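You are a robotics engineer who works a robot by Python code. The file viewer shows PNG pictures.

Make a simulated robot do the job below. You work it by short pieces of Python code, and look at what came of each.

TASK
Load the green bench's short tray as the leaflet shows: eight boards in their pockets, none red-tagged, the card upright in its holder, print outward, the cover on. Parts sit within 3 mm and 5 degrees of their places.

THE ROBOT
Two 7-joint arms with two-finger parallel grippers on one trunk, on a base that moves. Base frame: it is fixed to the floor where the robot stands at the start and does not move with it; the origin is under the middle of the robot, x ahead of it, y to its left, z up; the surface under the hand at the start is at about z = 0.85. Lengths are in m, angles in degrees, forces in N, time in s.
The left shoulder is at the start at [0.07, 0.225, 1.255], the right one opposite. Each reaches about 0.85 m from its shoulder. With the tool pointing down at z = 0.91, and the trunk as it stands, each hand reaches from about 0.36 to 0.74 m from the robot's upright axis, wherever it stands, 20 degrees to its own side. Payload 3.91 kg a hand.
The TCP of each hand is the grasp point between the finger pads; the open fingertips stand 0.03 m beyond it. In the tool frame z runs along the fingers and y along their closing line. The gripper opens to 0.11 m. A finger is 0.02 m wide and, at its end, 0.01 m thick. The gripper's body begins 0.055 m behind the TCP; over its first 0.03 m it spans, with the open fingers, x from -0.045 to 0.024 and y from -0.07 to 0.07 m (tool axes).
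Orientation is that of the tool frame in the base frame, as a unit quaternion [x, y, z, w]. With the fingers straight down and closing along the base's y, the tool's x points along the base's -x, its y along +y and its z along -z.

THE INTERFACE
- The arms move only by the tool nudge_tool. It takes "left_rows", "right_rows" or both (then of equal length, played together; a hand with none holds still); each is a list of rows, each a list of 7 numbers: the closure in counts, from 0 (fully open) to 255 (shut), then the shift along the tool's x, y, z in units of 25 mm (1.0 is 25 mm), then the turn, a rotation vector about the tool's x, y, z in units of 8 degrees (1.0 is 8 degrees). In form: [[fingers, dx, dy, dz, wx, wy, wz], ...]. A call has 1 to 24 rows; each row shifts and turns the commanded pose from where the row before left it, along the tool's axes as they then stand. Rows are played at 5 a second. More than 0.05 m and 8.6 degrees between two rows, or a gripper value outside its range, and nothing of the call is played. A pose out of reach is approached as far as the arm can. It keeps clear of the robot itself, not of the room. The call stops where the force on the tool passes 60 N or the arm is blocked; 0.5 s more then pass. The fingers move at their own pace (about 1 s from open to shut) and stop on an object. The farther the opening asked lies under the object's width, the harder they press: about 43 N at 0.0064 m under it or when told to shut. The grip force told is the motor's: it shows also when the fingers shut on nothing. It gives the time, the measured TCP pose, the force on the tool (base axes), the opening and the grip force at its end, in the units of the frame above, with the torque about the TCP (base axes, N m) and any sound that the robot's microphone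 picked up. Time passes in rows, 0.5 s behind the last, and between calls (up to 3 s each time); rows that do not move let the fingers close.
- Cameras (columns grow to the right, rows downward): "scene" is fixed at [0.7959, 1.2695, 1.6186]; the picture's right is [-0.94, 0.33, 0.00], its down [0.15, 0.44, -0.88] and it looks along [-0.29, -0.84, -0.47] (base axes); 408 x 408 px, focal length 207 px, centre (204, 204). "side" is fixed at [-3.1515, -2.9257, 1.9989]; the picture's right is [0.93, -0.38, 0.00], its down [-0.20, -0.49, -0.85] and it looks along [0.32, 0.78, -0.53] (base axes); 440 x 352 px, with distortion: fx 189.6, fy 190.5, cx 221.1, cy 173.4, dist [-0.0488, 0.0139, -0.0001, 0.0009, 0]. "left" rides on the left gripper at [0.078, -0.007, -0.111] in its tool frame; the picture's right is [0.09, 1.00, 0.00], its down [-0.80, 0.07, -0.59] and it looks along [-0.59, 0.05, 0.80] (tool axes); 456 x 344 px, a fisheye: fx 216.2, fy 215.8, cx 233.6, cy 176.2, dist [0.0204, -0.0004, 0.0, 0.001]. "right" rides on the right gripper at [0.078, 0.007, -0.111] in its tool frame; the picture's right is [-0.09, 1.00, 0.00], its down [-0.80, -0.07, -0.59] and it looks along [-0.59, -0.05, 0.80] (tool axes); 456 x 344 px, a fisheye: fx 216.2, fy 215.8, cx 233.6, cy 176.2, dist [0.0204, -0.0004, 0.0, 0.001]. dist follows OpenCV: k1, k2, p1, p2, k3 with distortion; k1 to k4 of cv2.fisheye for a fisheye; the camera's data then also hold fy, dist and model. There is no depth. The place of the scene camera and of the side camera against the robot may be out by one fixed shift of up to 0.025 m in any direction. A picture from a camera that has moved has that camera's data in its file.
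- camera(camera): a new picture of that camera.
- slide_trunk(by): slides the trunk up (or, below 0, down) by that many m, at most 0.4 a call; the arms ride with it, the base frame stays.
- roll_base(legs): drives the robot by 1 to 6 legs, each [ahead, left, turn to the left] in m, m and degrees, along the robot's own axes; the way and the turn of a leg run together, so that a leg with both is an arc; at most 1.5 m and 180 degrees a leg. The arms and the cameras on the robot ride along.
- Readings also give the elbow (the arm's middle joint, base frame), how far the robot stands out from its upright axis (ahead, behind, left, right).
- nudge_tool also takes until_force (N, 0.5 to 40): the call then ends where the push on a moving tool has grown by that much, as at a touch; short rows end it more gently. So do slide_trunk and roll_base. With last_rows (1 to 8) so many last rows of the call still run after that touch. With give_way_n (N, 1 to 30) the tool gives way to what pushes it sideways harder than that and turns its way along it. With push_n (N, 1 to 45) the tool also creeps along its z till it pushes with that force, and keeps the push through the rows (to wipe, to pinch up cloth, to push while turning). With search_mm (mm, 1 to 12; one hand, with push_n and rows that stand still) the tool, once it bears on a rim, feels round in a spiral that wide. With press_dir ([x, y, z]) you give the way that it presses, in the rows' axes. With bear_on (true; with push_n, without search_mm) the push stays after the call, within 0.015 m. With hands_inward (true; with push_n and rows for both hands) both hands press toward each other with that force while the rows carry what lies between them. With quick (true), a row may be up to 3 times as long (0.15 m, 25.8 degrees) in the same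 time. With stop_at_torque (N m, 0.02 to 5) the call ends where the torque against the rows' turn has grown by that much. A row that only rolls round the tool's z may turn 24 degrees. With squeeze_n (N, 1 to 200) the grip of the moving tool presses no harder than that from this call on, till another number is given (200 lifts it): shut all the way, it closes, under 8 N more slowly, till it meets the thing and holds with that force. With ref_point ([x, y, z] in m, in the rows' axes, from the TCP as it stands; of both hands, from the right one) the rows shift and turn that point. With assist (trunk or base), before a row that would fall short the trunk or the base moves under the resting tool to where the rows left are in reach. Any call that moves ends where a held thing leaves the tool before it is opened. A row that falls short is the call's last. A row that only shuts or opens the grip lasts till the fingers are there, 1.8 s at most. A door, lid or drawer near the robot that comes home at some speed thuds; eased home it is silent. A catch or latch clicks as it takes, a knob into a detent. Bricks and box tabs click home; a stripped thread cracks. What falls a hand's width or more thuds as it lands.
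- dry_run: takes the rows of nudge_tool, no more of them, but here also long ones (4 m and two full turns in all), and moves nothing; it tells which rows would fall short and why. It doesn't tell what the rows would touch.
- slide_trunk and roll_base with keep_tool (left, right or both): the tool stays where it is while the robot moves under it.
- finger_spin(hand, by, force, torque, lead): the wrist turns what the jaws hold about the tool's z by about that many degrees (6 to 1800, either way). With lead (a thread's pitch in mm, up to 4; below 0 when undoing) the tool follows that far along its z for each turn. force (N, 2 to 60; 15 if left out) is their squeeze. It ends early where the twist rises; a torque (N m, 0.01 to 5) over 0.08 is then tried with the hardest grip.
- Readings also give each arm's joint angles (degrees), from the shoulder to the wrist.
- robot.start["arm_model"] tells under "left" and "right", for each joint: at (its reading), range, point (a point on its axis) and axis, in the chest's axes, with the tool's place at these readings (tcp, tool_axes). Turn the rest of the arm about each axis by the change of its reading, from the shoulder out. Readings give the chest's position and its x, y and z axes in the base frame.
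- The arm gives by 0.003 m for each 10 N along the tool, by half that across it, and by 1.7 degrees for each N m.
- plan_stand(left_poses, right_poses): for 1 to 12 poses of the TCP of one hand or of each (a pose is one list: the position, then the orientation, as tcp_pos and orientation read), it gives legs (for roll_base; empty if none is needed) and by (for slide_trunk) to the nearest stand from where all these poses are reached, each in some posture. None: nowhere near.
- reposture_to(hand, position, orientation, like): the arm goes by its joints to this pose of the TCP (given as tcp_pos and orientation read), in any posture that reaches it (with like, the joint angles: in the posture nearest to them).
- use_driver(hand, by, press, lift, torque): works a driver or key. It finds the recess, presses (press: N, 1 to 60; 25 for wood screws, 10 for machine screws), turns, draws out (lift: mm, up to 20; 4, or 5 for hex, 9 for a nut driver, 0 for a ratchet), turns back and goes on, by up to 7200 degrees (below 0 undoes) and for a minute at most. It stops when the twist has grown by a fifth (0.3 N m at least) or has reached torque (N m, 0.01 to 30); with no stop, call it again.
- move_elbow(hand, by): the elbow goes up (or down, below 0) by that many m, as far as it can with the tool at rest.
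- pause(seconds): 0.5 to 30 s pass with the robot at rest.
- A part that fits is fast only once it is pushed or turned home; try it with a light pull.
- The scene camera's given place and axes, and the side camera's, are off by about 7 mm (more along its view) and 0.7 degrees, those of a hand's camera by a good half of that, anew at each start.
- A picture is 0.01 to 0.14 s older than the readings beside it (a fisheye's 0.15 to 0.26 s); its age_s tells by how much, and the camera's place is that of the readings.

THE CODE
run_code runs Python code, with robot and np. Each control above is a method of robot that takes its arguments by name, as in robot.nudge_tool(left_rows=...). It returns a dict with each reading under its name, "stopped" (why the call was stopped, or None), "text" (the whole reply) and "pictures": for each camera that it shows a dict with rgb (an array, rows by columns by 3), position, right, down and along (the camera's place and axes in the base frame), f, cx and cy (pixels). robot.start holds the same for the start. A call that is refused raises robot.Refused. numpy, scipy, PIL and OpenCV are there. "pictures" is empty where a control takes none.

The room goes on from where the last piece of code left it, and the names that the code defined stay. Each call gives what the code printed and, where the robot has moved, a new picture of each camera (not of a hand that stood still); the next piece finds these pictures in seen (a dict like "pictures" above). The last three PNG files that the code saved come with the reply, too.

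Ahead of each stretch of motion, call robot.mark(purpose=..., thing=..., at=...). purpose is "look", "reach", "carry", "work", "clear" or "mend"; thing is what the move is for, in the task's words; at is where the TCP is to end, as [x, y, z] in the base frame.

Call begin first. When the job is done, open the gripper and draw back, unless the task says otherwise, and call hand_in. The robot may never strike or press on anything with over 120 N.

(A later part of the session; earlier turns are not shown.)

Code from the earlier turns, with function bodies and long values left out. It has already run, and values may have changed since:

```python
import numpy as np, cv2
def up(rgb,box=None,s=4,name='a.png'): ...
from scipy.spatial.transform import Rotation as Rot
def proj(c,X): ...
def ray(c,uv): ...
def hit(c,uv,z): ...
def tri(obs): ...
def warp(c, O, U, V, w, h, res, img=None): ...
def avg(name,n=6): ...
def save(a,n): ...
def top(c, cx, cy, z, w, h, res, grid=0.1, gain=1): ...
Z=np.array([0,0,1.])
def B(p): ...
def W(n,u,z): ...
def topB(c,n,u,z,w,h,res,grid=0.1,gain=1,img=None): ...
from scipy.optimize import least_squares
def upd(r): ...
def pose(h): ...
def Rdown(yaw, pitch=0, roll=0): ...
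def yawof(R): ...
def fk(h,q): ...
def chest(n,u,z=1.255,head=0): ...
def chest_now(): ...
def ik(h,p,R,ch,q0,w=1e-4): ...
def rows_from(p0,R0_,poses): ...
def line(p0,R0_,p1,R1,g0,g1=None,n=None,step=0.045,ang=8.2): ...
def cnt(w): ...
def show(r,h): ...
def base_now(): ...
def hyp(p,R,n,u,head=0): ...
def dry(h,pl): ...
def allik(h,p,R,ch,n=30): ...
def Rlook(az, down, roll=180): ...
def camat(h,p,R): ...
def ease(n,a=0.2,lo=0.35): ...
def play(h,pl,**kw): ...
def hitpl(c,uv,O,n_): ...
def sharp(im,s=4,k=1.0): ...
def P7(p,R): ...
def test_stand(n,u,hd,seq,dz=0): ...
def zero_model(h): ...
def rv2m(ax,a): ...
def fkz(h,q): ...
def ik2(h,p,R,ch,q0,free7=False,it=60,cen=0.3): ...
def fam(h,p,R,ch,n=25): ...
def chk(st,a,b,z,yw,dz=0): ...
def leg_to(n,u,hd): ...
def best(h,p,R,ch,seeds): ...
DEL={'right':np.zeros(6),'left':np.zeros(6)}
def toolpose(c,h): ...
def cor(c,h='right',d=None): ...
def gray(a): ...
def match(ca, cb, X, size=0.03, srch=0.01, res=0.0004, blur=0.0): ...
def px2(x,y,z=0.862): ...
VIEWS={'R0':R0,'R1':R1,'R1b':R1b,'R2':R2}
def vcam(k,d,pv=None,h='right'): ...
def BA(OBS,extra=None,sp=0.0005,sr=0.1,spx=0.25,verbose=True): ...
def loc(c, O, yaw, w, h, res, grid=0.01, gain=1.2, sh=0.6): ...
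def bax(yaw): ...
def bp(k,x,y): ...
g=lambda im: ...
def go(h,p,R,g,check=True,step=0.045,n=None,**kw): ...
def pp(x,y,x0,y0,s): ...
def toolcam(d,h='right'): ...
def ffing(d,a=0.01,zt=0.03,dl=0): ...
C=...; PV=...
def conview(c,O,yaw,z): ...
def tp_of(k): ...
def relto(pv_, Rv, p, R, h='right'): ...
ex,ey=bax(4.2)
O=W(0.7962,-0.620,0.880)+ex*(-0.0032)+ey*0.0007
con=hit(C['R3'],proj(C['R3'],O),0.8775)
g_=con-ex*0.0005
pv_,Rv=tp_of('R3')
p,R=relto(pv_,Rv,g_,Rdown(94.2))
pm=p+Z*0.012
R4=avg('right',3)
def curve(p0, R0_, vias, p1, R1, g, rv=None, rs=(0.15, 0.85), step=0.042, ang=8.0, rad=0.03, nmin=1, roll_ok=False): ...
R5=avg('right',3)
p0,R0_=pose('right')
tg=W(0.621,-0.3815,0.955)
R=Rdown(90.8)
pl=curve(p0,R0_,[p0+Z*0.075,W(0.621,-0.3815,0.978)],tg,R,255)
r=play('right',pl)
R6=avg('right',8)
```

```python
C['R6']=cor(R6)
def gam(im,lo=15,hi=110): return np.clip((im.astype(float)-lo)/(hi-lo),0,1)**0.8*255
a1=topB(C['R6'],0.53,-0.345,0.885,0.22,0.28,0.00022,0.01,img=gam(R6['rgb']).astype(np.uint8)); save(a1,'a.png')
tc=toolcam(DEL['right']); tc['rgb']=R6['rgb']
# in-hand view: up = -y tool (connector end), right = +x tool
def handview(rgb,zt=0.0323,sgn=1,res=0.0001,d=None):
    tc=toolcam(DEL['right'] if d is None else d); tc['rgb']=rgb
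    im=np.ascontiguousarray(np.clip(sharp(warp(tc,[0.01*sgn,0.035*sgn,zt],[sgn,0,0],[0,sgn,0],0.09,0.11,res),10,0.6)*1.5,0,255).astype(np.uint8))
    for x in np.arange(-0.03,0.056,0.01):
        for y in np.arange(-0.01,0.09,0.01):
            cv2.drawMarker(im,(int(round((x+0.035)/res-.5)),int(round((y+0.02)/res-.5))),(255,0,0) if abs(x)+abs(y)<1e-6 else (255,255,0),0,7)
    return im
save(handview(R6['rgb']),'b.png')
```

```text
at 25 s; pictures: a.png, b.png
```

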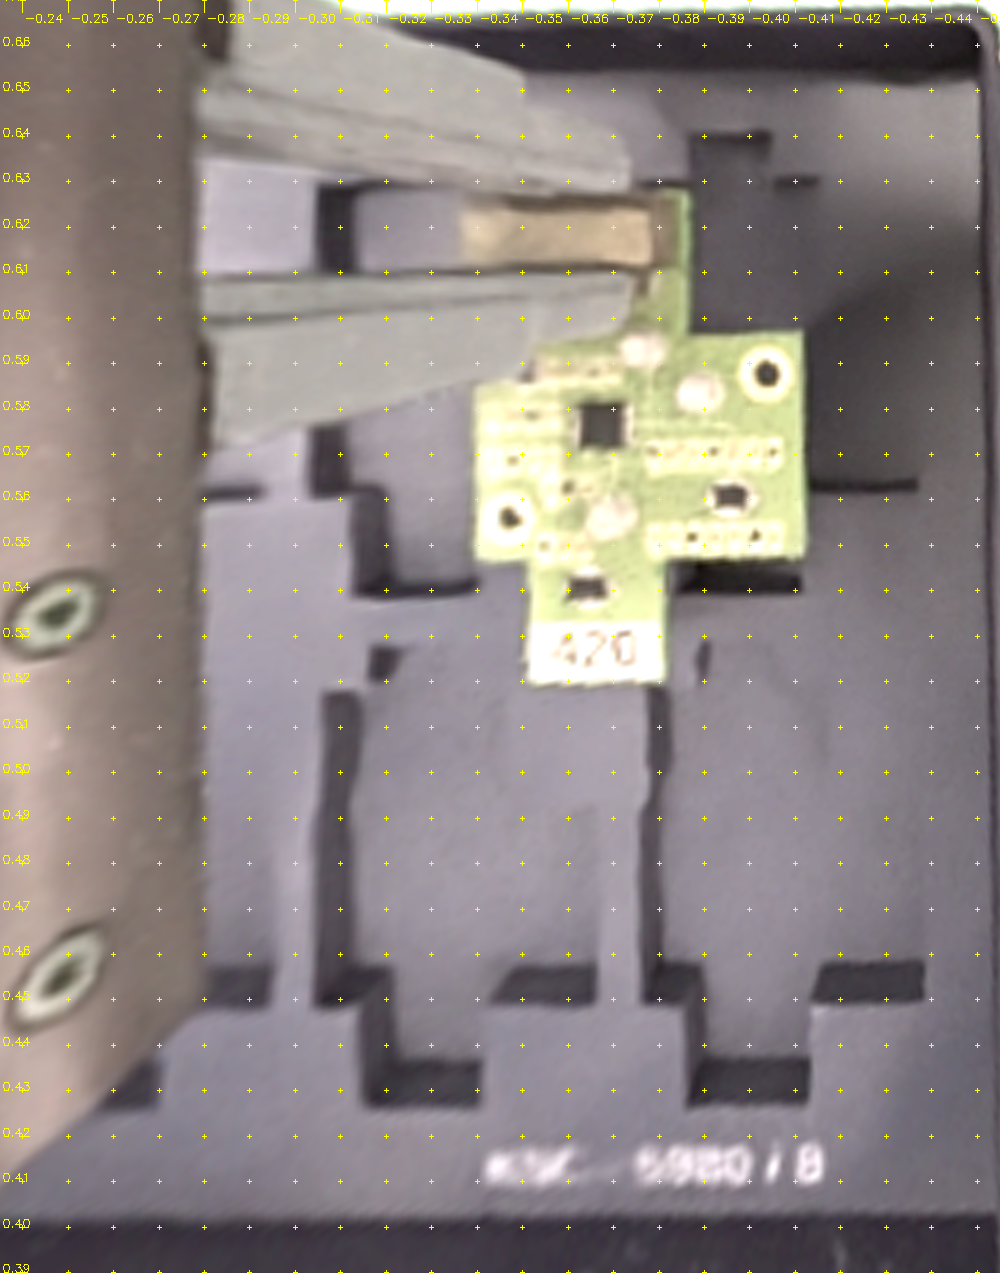

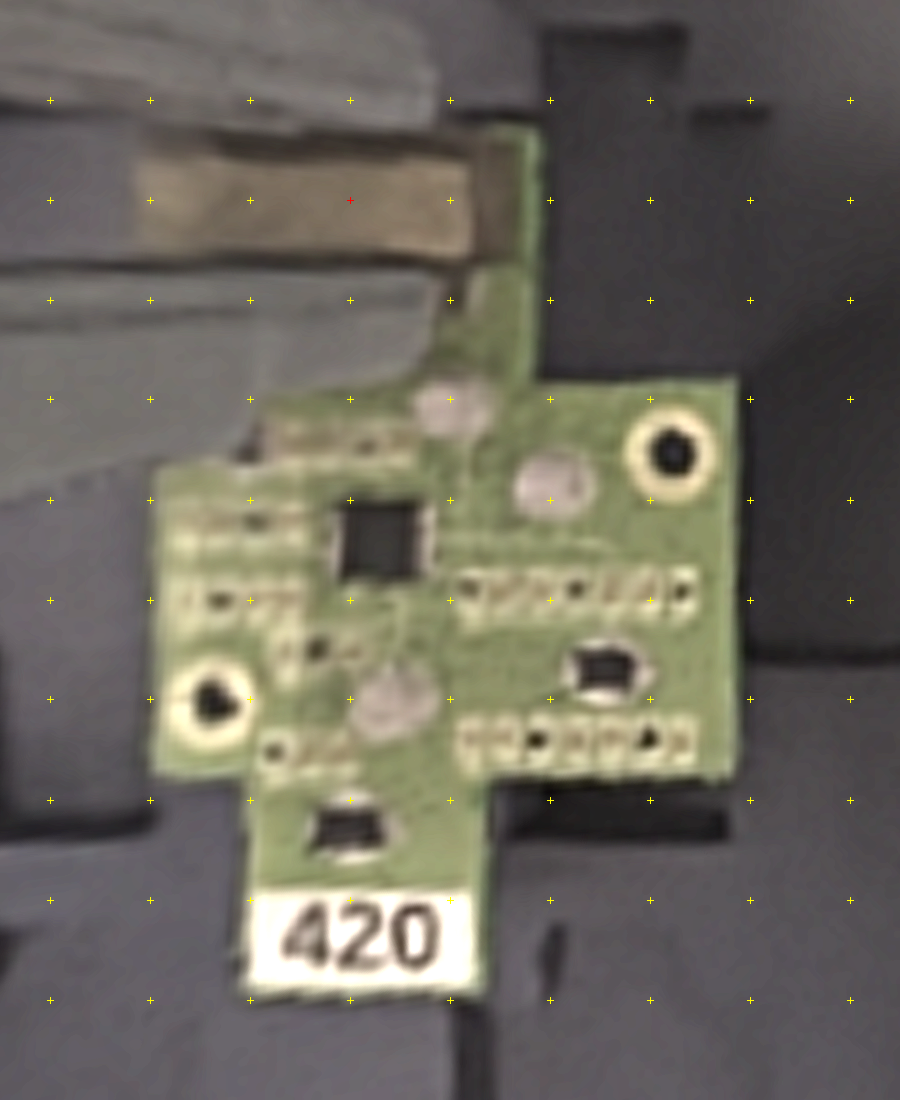

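```python
from scipy.ndimage import map_coordinates
# pocket frame: origin = where the connector's middle belongs; x right (-u), y far (+n)
PO=dict(xl=-0.0217,xl2=-0.0195,xr=0.0409,xr2=0.0208,xtl=-0.0122,xtr=0.0155,ye=0.0094,ylt=-0.016,ylb=-0.0598,yt=-0.0815)
TP=dict(n0=0.6215,u0=-0.3965,yaw=0.9,zm=0.8815,pu=0.072,pn=0.112)
def walls(o):
    # (x0,y0,x1,y1, inward normal)
    return [(o['xl'],o['ylb']+.008,o['xl'],o['ylt']-.012,1,0),(o['xl2'],o['ylt']+.005,o['xl2'],o['ye']-.006,1,0),(o['xtl'],o['yt']+.008,o['xtl'],o['ylb']-.003,1,0),
            (o['xr'],o['ylb']+.006,o['xr'],o['ylt']-.008,-1,0),(o['xr2'],o['ylt']+.004,o['xr2'],o['ye']-.006,-1,0),(o['xtr'],o['yt']+.005,o['xtr'],o['ylb']-.004,-1,0),
            (o['xtl']+.009,o['yt'],o['xtr']-.005,o['yt'],0,1),(o['xtr']+.007,o['ylb'],o['xr']-.005,o['ylb'],0,1),
            (o['xr2']+.004,o['ylt'],o['xr']-.005,o['ylt'],0,-1),(o['xr2']-.008,o['ye'],o['xr2']-.003,o['ye'],0,-1),(o['xl2']+.003,o['ye'],o['xl2']+.008,o['ye'],0,-1)]
def pframe(t,row,col):
    ex,ey=bax(t['yaw']); return W(t['n0'],t['u0'],t['zm'])-ex*t['pu']*col-ey*t['pn']*row,ex,ey
def occl(k,uv):
    x,y=uv
    if not(3<x<452 and 3<y<340): return True
    if y>215-(x-100)*0.05-6 and 80<x<395: return True
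    return False
def bandobs(k,c,t,o,pockets,mask=None,dep=0.007):
    G=gray(c['rgb']); out=[]
    for (row,col) in pockets:
        O,ex,ey=pframe(t,row,col)
        for wi,(x0,y0,x1,y1,nx,ny) in enumerate(walls(o)):
            A_=O+ex*x0+ey*y0; B_=O+ex*x1+ey*y1; nn=ex*nx+ey*ny; M=(A_+B_)/2; v=c['position']-M
            sl=(v@nn)/v[2]
            if sl<0.12: continue
            px=np.linalg.norm(v)/216*np.linalg.norm(v)/v[2]; hw=dep*sl/2+2.2*px+0.001
            s_=np.linspace(-hw-0.0015,hw+0.0015,61); tt=np.linspace(0,1,9)
            X=(A_+(B_-A_)*tt[:,None])[:,None,:]+s_[None,:,None]*nn; uv=proj(c,X)
            if any(occl(k,p_) for p_ in uv[::4,::30].reshape(-1,2)): continue
            if mask is not None and map_coordinates(mask.astype(float),[uv[...,1],uv[...,0]],order=1).max()>0: continue
            pr=map_coordinates(G,[uv[...,1],uv[...,0]],order=3).mean(0)
            i=int(np.argmin(pr[10:-10]))+10; lo=pr[i]; l_=pr[:i].max(); r_=pr[i:].max()
            if min(l_,r_)-lo<7: continue
            j=i
            while pr[j]<(lo+l_)/2: j-=1
            e0=np.interp((lo+l_)/2,[pr[j+1],pr[j]],[s_[j+1],s_[j]])
            j=i
            while pr[j]<(lo+r_)/2: j+=1
            e1=np.interp((lo+r_)/2,[pr[j-1],pr[j]],[s_[j-1],s_[j]])
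            out.append(dict(k=k,row=row,col=col,wi=wi,uv=proj(c,M+nn*(e0+e1)/2),w=e1-e0,sl=sl,px=px))
    return out
def held_mask(rgb,poly):
    m=np.zeros(rgb.shape[:2],np.uint8)
    for p_ in poly: cv2.fillPoly(m,[np.array(p_,np.int32)],1)
    return m
M90=held_mask(R6['rgb'],[[(218,120),(253,120),(253,90),(317,90),(317,122),(341,122),(338,157),(311,157),(311,168),(275,168),(284,215),(246,215),(244,174),(228,174),(230,215),(185,215),(195,158),(208,134),(218,134)]])
MOPEN=held_mask(R6['rgb'],[[(145,142),(165,142),(170,167),(148,220),(100,220)],[(305,130),(325,130),(348,150),(378,205),(325,205),(303,155)]])
ALLP=[(r_,c_) for r_ in(0,1) for c_ in range(4)]
TM={'R0':MOPEN,'R1':MOPEN,'R1b':MOPEN,'R6':M90}; TPK={k:ALLP for k in TM}
def fittray(BO,free_o=True):
    ks=sorted({b['k'] for b in BO}); tk=list(TP); ok=list(PO)
    def un(x): return dict(zip(tk,x[:6])),dict(zip(ok,x[6:16])),x[16:].reshape(-1,6)
    x0=np.r_[[TP[k] for k in tk],[PO[k] for k in ok],np.zeros(6*len(ks))]
    def f(x):
        t,o,pv=un(x); wl=walls(o); cs={k:vcam(k,DEL['right'],pv[j]) for j,k in enumerate(ks)}; r=[]
        for b in BO:
            O,ex,ey=pframe(t,b['row'],b['col']); x0_,y0_,x1,y1,nx,ny=wl[b['wi']]
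            r.append((hit(cs[b['k']],b['uv'],t['zm'])-(O+ex*x0_+ey*y0_))@(ex*nx+ey*ny)/(0.25*b['px']))
        r=np.array(r); r=np.sign(r)*np.sqrt(2*2*(np.sqrt(4+r*r)-2))
        return np.r_[r,(pv[:,:3]/0.0007).ravel(),(pv[:,3:]/np.radians(0.15)).ravel(),(x[6:16]-x0[6:16])/0.002,(o['xl']+o['xr']-0.0192)/1e-5,(o['ye']+o['yt']+0.0721)/1e-5]
    s=least_squares(f,x0,x_scale=np.r_[0.001,0.001,0.1,[0.001]*(len(x0)-3)]); t,o,pv=un(s.x)
    sd=np.sqrt(np.diag(np.linalg.inv(s.jac.T@s.jac)))
    print({k:round(float(v),4) for k,v in t.items()},np.round(sd[:6],4)); print({k:round(float(v),4) for k,v in o.items()},'rms',np.sqrt(np.mean(s.fun[:len(BO)]**2)))
    for j,k in enumerate(ks): print(k,sum(b['k']==k for b in BO),np.round(B(pv[j,:3])*1000,1),np.round(np.degrees(pv[j,3:]),2))
    return t,o,{k:pv[j] for j,k in enumerate(ks)}
PVT={k:np.zeros(6) for k in TM}
for it in range(2):
    BO=sum([bandobs(k,vcam(k,DEL['right'],PVT[k]),TP,PO,TPK[k],TM[k]) for k in TM],[])
    TP,PO,PVT=fittray(BO)
print([(b['wi'],round(b['w']/b['sl']*1000,1),round(b['sl'],2)) for b in BO if b['k']=='R6'])
```

```text
{'n0': 0.622, 'u0': -0.3956, 'yaw': 0.6408, 'zm': 0.8794, 'pu': 0.0721, 'pn': 0.1126} [0.0006 0.0006 0.1029 0.0011 0.0002 0.0004]
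{'xl': -0.0216, 'xl2': -0.0193, 'xr': 0.0408, 'xr2': 0.02, 'xtl': -0.0123, 'xtr': 0.0149, 'ye': 0.01, 'ylt': -0.0161, 'ylb': -0.06, 'yt': -0.0821} rms 0.5284320768224158
R0 42 [-0.1 -0.   0.2] [ 0.   -0.09 -0.09]
R1 40 [-0.7  0.4 -0. ] [0.07 0.03 0.03]
R1b 36 [-0.1 -0.5 -0.2] [-0.14  0.01  0.19]
R6 11 [ 0.8  0.2 -0. ] [ 0.03 -0.01  0.01]
{'n0': 0.6221, 'u0': -0.3956, 'yaw': 0.6596, 'zm': 0.8793, 'pu': 0.0722, 'pn': 0.1126} [0.0006 0.0006 0.1031 0.0011 0.0002 0.0004]
{'xl': -0.0216, 'xl2': -0.0192, 'xr': 0.0408, 'xr2': 0.0199, 'xtl': -0.0123, 'xtr': 0.0148, 'ye': 0.0102, 'ylt': -0.0161, 'ylb': -0.0602, 'yt': -0.0823} rms 0.4870774101150641
R0 41 [-0.  -0.   0.2] [ 0.02 -0.11 -0.09]
R1 40 [-0.7  0.3  0. ] [0.07 0.03 0.04]
R1b 36 [-0.1 -0.5 -0.2] [-0.16  0.01  0.18]
R6 11 [ 0.8  0.2 -0. ] [ 0.03 -0.02  0.01]
[(7, np.float64(11.7), np.float64(0.28)), (2, np.float64(11.9), np.float64(0.8)), (0, np.float64(12.2), np.float64(0.46)), (2, np.float64(13.0), np.float64(0.41)), (6, np.float64(11.0), np.float64(1.01)), (7, np.float64(11.0), np.float64(0.89)), (0, np.float64(11.2), np.float64(0.85)), (1, np.float64(10.8), np.float64(0.84)), (2, np.float64(11.1), np.float64(0.8)), (6, np.float64(11.2), np.float64(1.01)), (7, np.float64(10.8), np.float64(0.89))]
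at 25 s; pictures: none, as the robot has not moved
```

```python
ZF=0.8847
OUT=np.array([(-0.0175,0.0074),(0.0183,0.0074),(0.0183,-0.018),(0.0388,-0.018),(0.0388,-0.0578),(0.0139,-0.0578),(0.0139,-0.0795),(-0.0104,-0.0795),(-0.0104,-0.0578),(-0.0197,-0.0578),(-0.0197,-0.018),(-0.0175,-0.018)])
def pocket_poly(o): return np.array([(o['xl2'],o['ye']),(-0.0093,o['ye']),(-0.0093,0.0205),(0.0093,0.0205),(0.0093,o['ye']),(o['xr2'],o['ye']),(o['xr2'],o['ylt']),(o['xr'],o['ylt']),(o['xr'],o['ylb']),(o['xtr'],o['ylb']),(o['xtr'],o['yt']),(o['xtl'],o['yt']),(o['xtl'],o['ylb']),(o['xl'],o['ylb']),(o['xl'],o['ylt']),(o['xl2'],o['ylt'])])
# board frame in the tool frame (x right, y to the connector, z up)
Rb0=Rot.from_matrix(np.array([[1,0,0],[0,-1,0],[0,0,-1.]]))*Rot.from_euler('z',-0.4,degrees=True); pb0=np.array([0.0004,0,0.0323])
def pocket_pose(row,col,z):
    O,ex,ey=pframe(TP,row,col); O=O.copy(); O[2]=z; return O,Rot.from_matrix(np.array([ex,ey,Z]).T)
def tool_for(O,Rw,pb,Rb):
    R=Rw*Rb.inv(); return O-R.apply(pb),R
PV.update({'R6':PVT['R6']})
O,Rw=pocket_pose(0,0,ZF+0.0046); p,R=tool_for(O,Rw,pb0,Rb0); print(B(p),yawof(R))
p,R=relto(*tp_of('R6'),p,R)
robot.mark(purpose='carry',thing='board',at=list(p))
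r=go('right',p,R,255,n=3)
R7=avg('right',8); VIEWS['R7']=R7
def pview(c,row,col,z=None,res=0.00013,polys=(),lo=15,hi=130):
    O,Rw=pocket_pose(row,col,ZF if z is None else z); ex,ey=Rw.as_matrix()[:,0],Rw.as_matrix()[:,1]; w,h=0.11,0.14; cx,cy=0.01,-0.035
    im=np.ascontiguousarray(gam(warp(c,O+ex*cx+ey*cy,ex,-ey,w,h,res),lo,hi).astype(np.uint8))
    for pl_,col_ in polys:
        q=np.stack([(pl_[:,0]-cx+w/2)/res-.5,(h/2-(pl_[:,1]-cy))/res-.5],1); cv2.polylines(im,[np.round(q*16).astype(np.int32)],True,col_,1,cv2.LINE_AA,4)
    return im
save(np.hstack([pview(cor(R7),0,0),pview(cor(R7),0,0,polys=[(pocket_poly(PO),(255,0,0))])]),'a.png')
```

```text
[ 0.6221 -0.3952  0.9216] 91.05964429824962
right t 26.2 B [ 0.6236 -0.3963  0.9231] yaw 90.89 z [ 0.0021  0.0034 -1.    ] w 0.0121 gf 16.5 F [-0.2, 0.2, -0.3] q [74.6, 46.9, -104.1, 108.2, -68.5, -17.9, 102.4] stop None
at 26 s; pictures: scene, right, side, a.png
```

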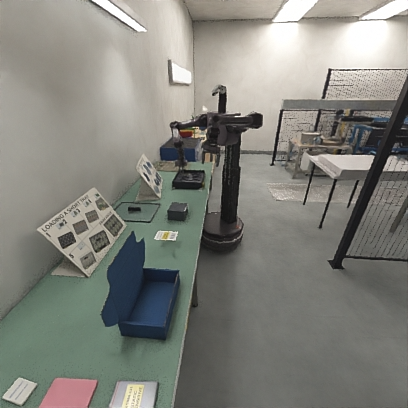

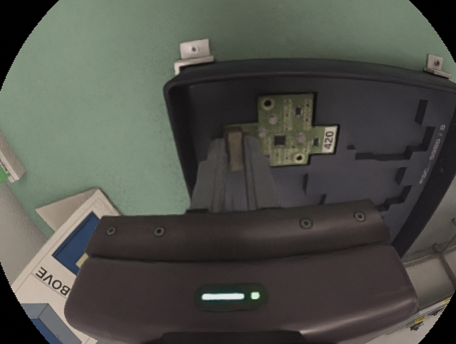

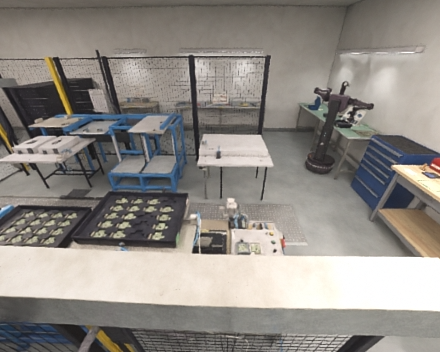

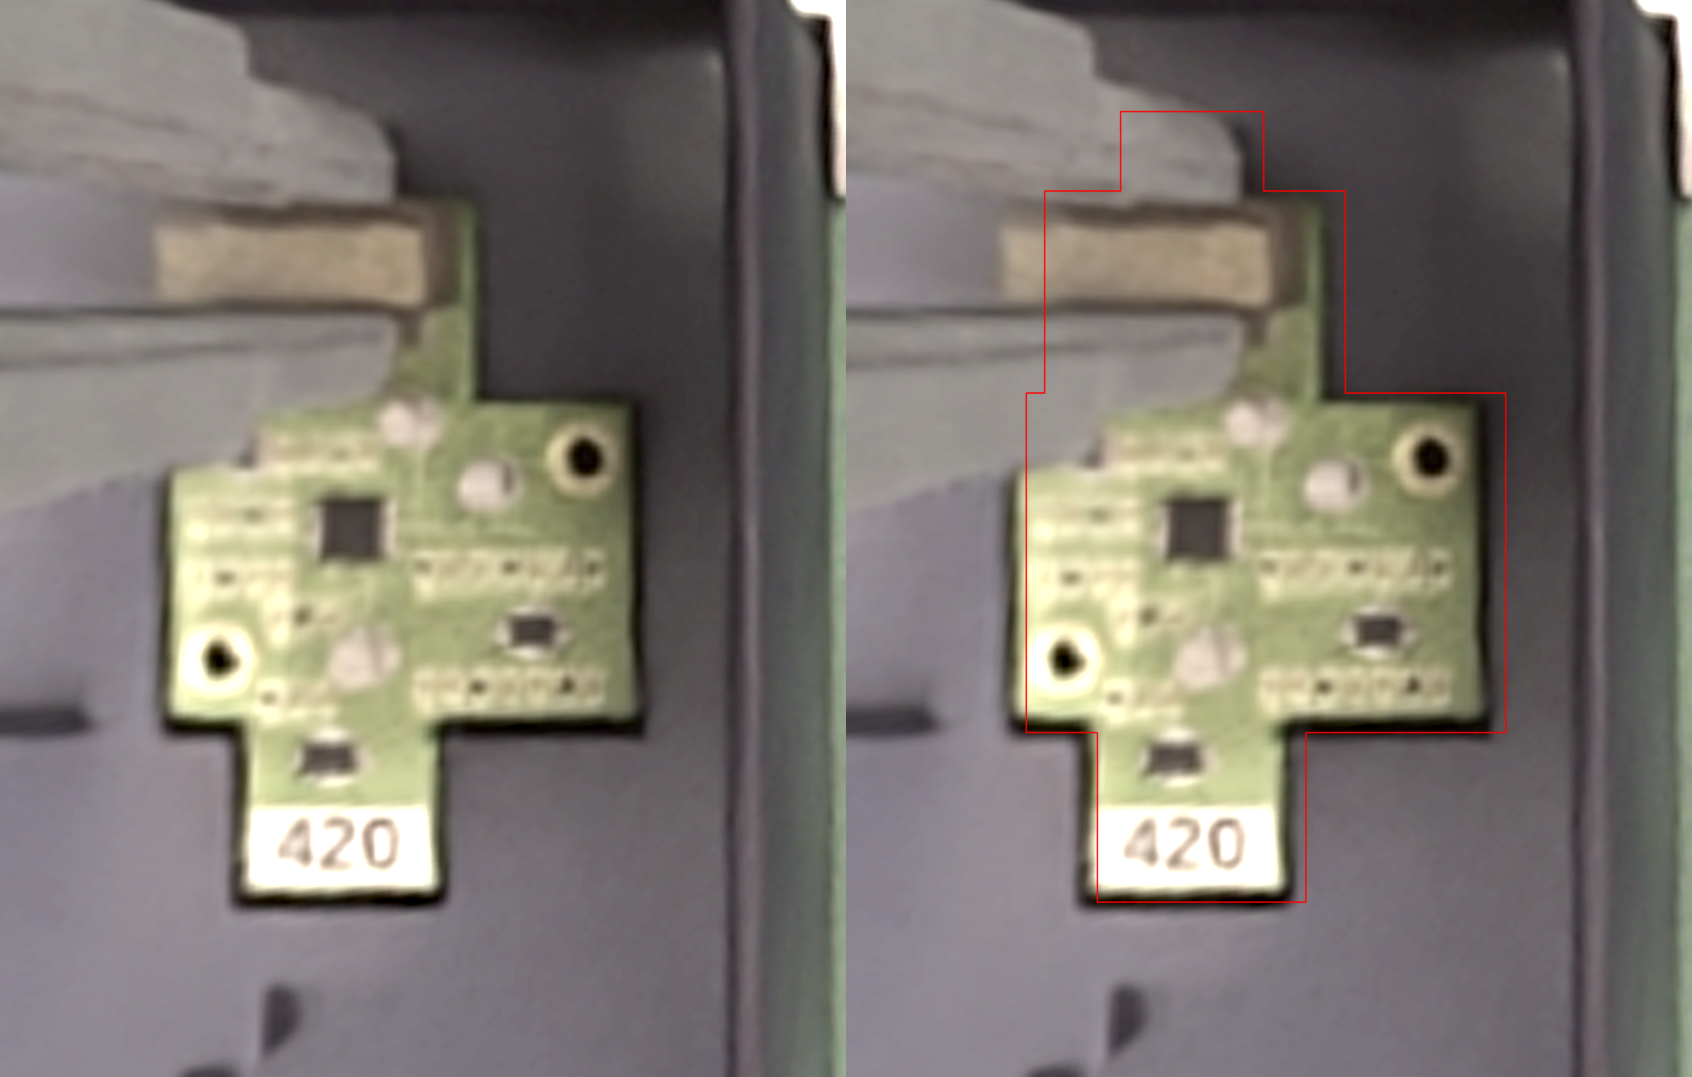

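```python
TM['R7']=M90; TPK['R7']=[p_ for p_ in ALLP if p_!=(0,0)]; PVT['R7']=np.zeros(6)
for it in range(2):
    BO=sum([bandobs(k,vcam(k,DEL['right'],PVT[k]),TP,PO,TPK[k],TM[k],dep=0.010) for k in TM],[])
    TP,PO,PVT=fittray(BO)
print([(b['row'],b['col'],b['wi'],round(b['w']/b['sl']*1000,1)) for b in BO if b['k']=='R7'])
PV['R7']=PVT['R7']
def where(k,row,col,pb,Rb):
    p,R=tp_of(k); O,Rw=pocket_pose(row,col,ZF); e=Rw.inv().apply(p+R.apply(pb)-O); a_=np.degrees((Rw.inv()*R*Rb).as_rotvec())
    print('board in pocket frame mm',np.round(e*1000,2),'deg',np.round(a_,2)); return e,a_
where('R7',0,0,pb0,Rb0)
save(topB(vcam('R7',DEL['right'],PVT['R7']),0.53,-0.365,ZF,0.22,0.28,0.00022,0.01,img=gam(R7['rgb']).astype(np.uint8)),'a.png')
```

```text
{'n0': 0.622, 'u0': -0.3954, 'yaw': 0.6073, 'zm': 0.8804, 'pu': 0.072, 'pn': 0.1124} [0.0006 0.0006 0.0991 0.0009 0.0002 0.0004]
{'xl': -0.0214, 'xl2': -0.019, 'xr': 0.0406, 'xr2': 0.0198, 'xtl': -0.0122, 'xtr': 0.0147, 'ye': 0.01, 'ylt': -0.0162, 'ylb': -0.06, 'yt': -0.0821} rms 0.49295020717221255
R0 41 [ 0.1 -0.   0.3] [ 0.   -0.14 -0.14]
R1 40 [-0.8  0.5  0.1] [0.12 0.03 0.01]
R1b 36 [-0.1 -0.4 -0.1] [-0.12  0.01  0.15]
R6 11 [0.8 0.5 0.4] [ 0.09  0.03 -0.01]
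R7 8 [ 0.  -0.6 -0.7] [-0.02 -0.11  0.12]
{'n0': 0.6219, 'u0': -0.3954, 'yaw': 0.608, 'zm': 0.8804, 'pu': 0.072, 'pn': 0.1124} [0.0006 0.0006 0.099  0.0009 0.0002 0.0004]
{'xl': -0.0214, 'xl2': -0.019, 'xr': 0.0406, 'xr2': 0.0198, 'xtl': -0.0122, 'xtr': 0.0147, 'ye': 0.0099, 'ylt': -0.0163, 'ylb': -0.0599, 'yt': -0.082} rms 0.49563981633567533
R0 41 [ 0.  -0.   0.3] [ 0.   -0.13 -0.14]
R1 40 [-0.7  0.6  0.1] [0.12 0.03 0.01]
R1b 36 [-0.1 -0.4 -0.1] [-0.12  0.01  0.15]
R6 11 [0.8 0.5 0.5] [ 0.09  0.03 -0.01]
R7 8 [ 0.  -0.6 -0.7] [-0.02 -0.1   0.11]
[(0, 1, 7, np.float64(11.9)), (1, 0, 0, np.float64(12.4)), (1, 0, 1, np.float64(11.7)), (1, 0, 2, np.float64(13.5)), (1, 0, 6, np.float64(11.2)), (1, 0, 7, np.float64(10.9)), (1, 1, 6, np.float64(11.1)), (1, 1, 7, np.float64(11.8))]
board in pocket frame mm [1.23 1.49 3.98] deg [-0.01  0.14  0.08]
at 26 s; pictures: a.png
```

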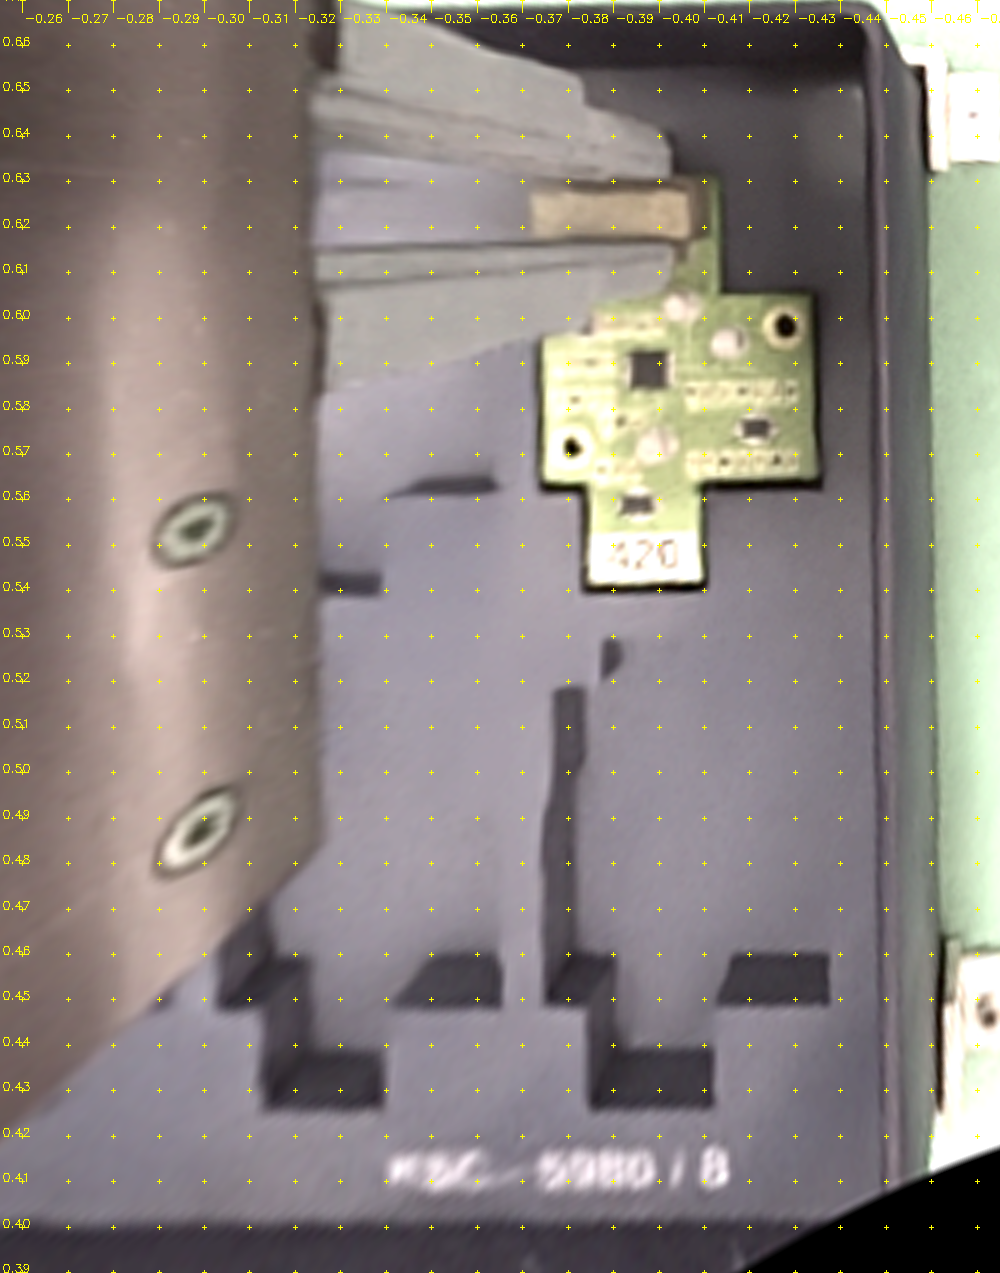

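```python
ZF=0.8858
def set_in(k,row,col,pb,Rb,zend=0.8760,bias=(0,0),uf=3,dz=0.002):
    pv_,Rv=tp_of(k); znow=(pv_+Rv.apply(pb))[2]
    O,Rw=pocket_pose(row,col,max(min(znow,ZF+0.0035),znow-0.012)); O=O+Rw.apply([bias[0],bias[1],0])
    p1,R=relto(pv_,Rv,*tool_for(O,Rw,pb,Rb)); z1=O[2]; O[2]=zend
    p2,_=relto(pv_,Rv,*tool_for(O,Rw,pb,Rb)); n=int(np.ceil((z1-zend)/dz))
    pl=[(p1,R,255)]+[(p1+(p2-p1)*(i+1)/n,R,255) for i in range(n)]
    robot.mark(purpose='carry',thing='board',at=list(p2))
    return play('right',pl,until_force=uf)
r=set_in('R7',0,0,pb0,Rb0); print(r['text'])
R8=avg('right',8); VIEWS['R8']=R8
save(np.hstack([pview(cor(R8),0,0),pview(cor(R8),0,0,polys=[(pocket_poly(PO),(255,0,0))])]),'a.png')
save(handview(R8['rgb']),'b.png')
```

```text
right t 27.9 B [ 0.6238 -0.393   0.918 ] yaw 90.99 z [ 0.0034 -0.0021 -1.    ] w 0.0121 gf 16.8 F [0.0, 0.6, -0.4] q [73.9, 45.8, -104.1, 107.0, -68.3, -18.2, 102.2] stop stopped in row 6 (right hand): the force on the tool changed by as much as was asked; the commanded pose now lies on the row's line, as far along as the tool got
time: 27.9
left_tcp_pos: [0.3173, -0.0525, 1.1777]
left_orientation: [0.95, 0.298, 0.086, -0.026]
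left_wrist_force: [0.8, -0.1, 0.3]
left_moment: [-0.02, 0.02, 0.01]
left_width: 0.1102
left_grasp_force: 0.0
left_joint angles: [126.6, 65.4, -120.5, 100.6, -83.4, 7.3, -42.2]
left_elbow: [-0.0111, -0.0512, 1.4275]
right_tcp_pos: [0.4057, -0.6156, 0.918]
right_orientation: [-0.549, 0.836, -0.002, 0.0]
right_wrist_force: [0.0, 0.6, -0.4]
right_moment: [0.01, 0.01, 0.0]
right_width: 0.0121
right_grasp_force: 16.8
right_joint angles: [73.9, 45.8, -104.1, 107.0, -68.3, -18.2, 102.2]
right_elbow: [0.3836, -0.8864, 1.2867]
right joints allow a turn about the tool's z of: [70.0, -290.0]
trunk travel left (down, up): [-0.849, 0.091]
robot x, y, heading: [-0.0231, -0.5764, 19.8]
stands out: [0.575, 0.265, 0.565, 0.498]
chest position: [-0.0193, -0.5756, 1.3533]
chest axes: [[0.9417, 0.3364, -0.004], [-0.3364, 0.9417, -0.0006], [0.0036, 0.0019, 1.0]]
stopped in row 6 (right hand): the force on the tool changed by as much as was asked; the commanded pose now lies on the row's line, as far along as the tool got
at 28 s; pictures: scene, right, side, a.png, b.png
```

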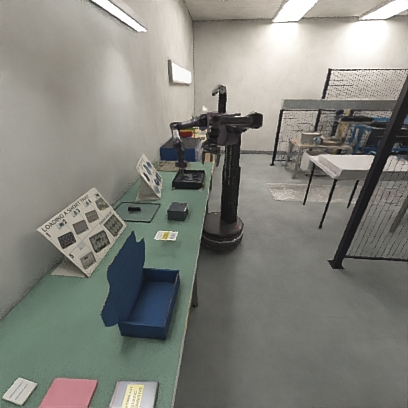

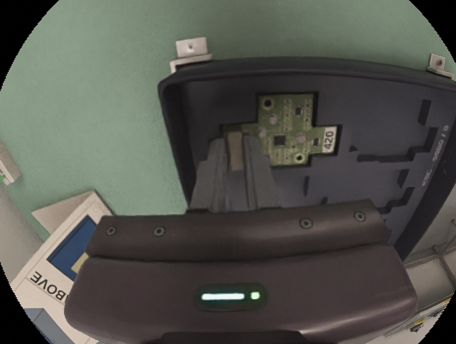

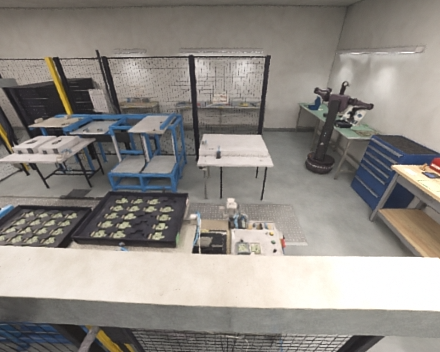

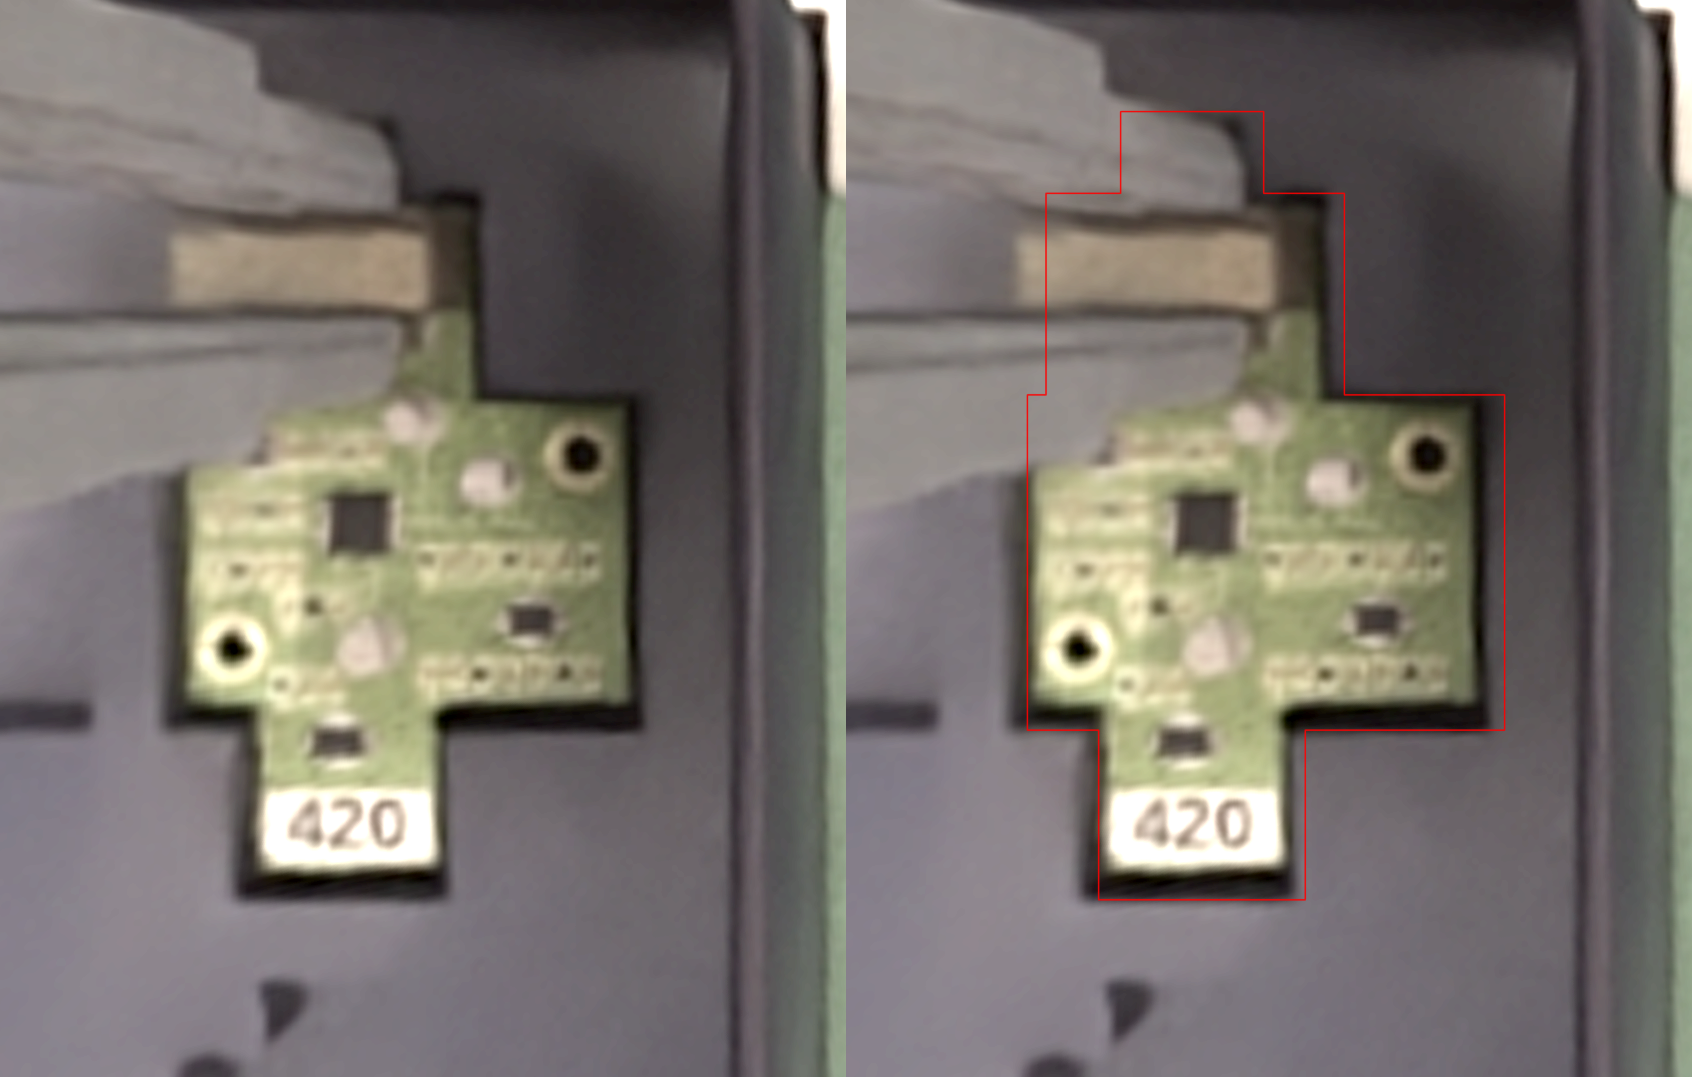

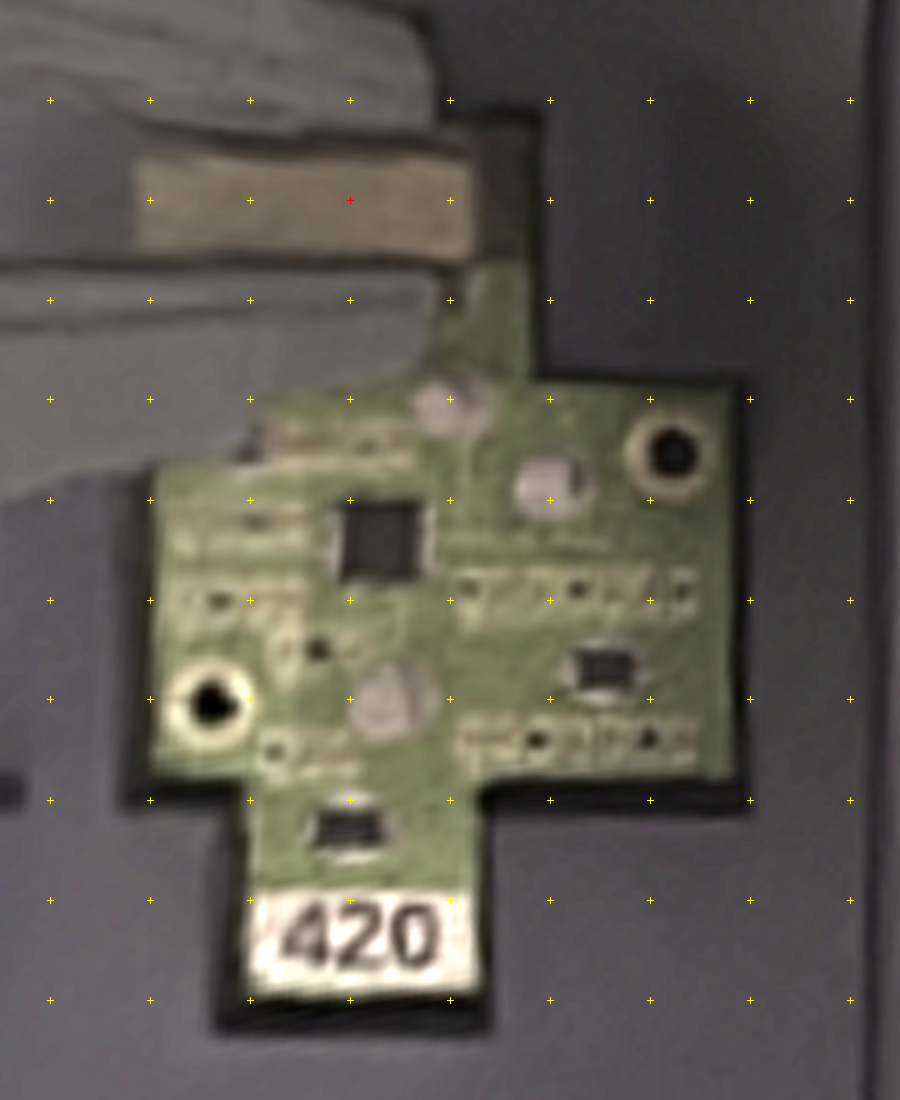

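```python
robot.mark(purpose='clear',thing='board',at=list(pose('right')[0]))
r=upd(robot.nudge_tool(right_rows=[[cnt(0.020),0,0,0,0,0,0]])); show(r,'right'); print([l for l in r['text'].split('\n') if 'sound' in l or 'hear' in l])
R9=avg('right',8); VIEWS['R9']=R9
save(np.hstack([pview(cor(R9),0,0),pview(cor(R9),0,0,z=0.877,polys=[(OUT,(255,0,0))])]),'a.png')
```

```text
right t 29.1 B [ 0.6231 -0.3927  0.9175] yaw 90.99 z [ 0.0034 -0.0021 -1.    ] w 0.0199 gf 0.2 F [-0.2, -0.4, 1.6] q [73.9, 45.8, -104.1, 107.1, -68.4, -18.3, 102.3] stop None
[]
at 29 s; pictures: scene, right, side, a.png
```

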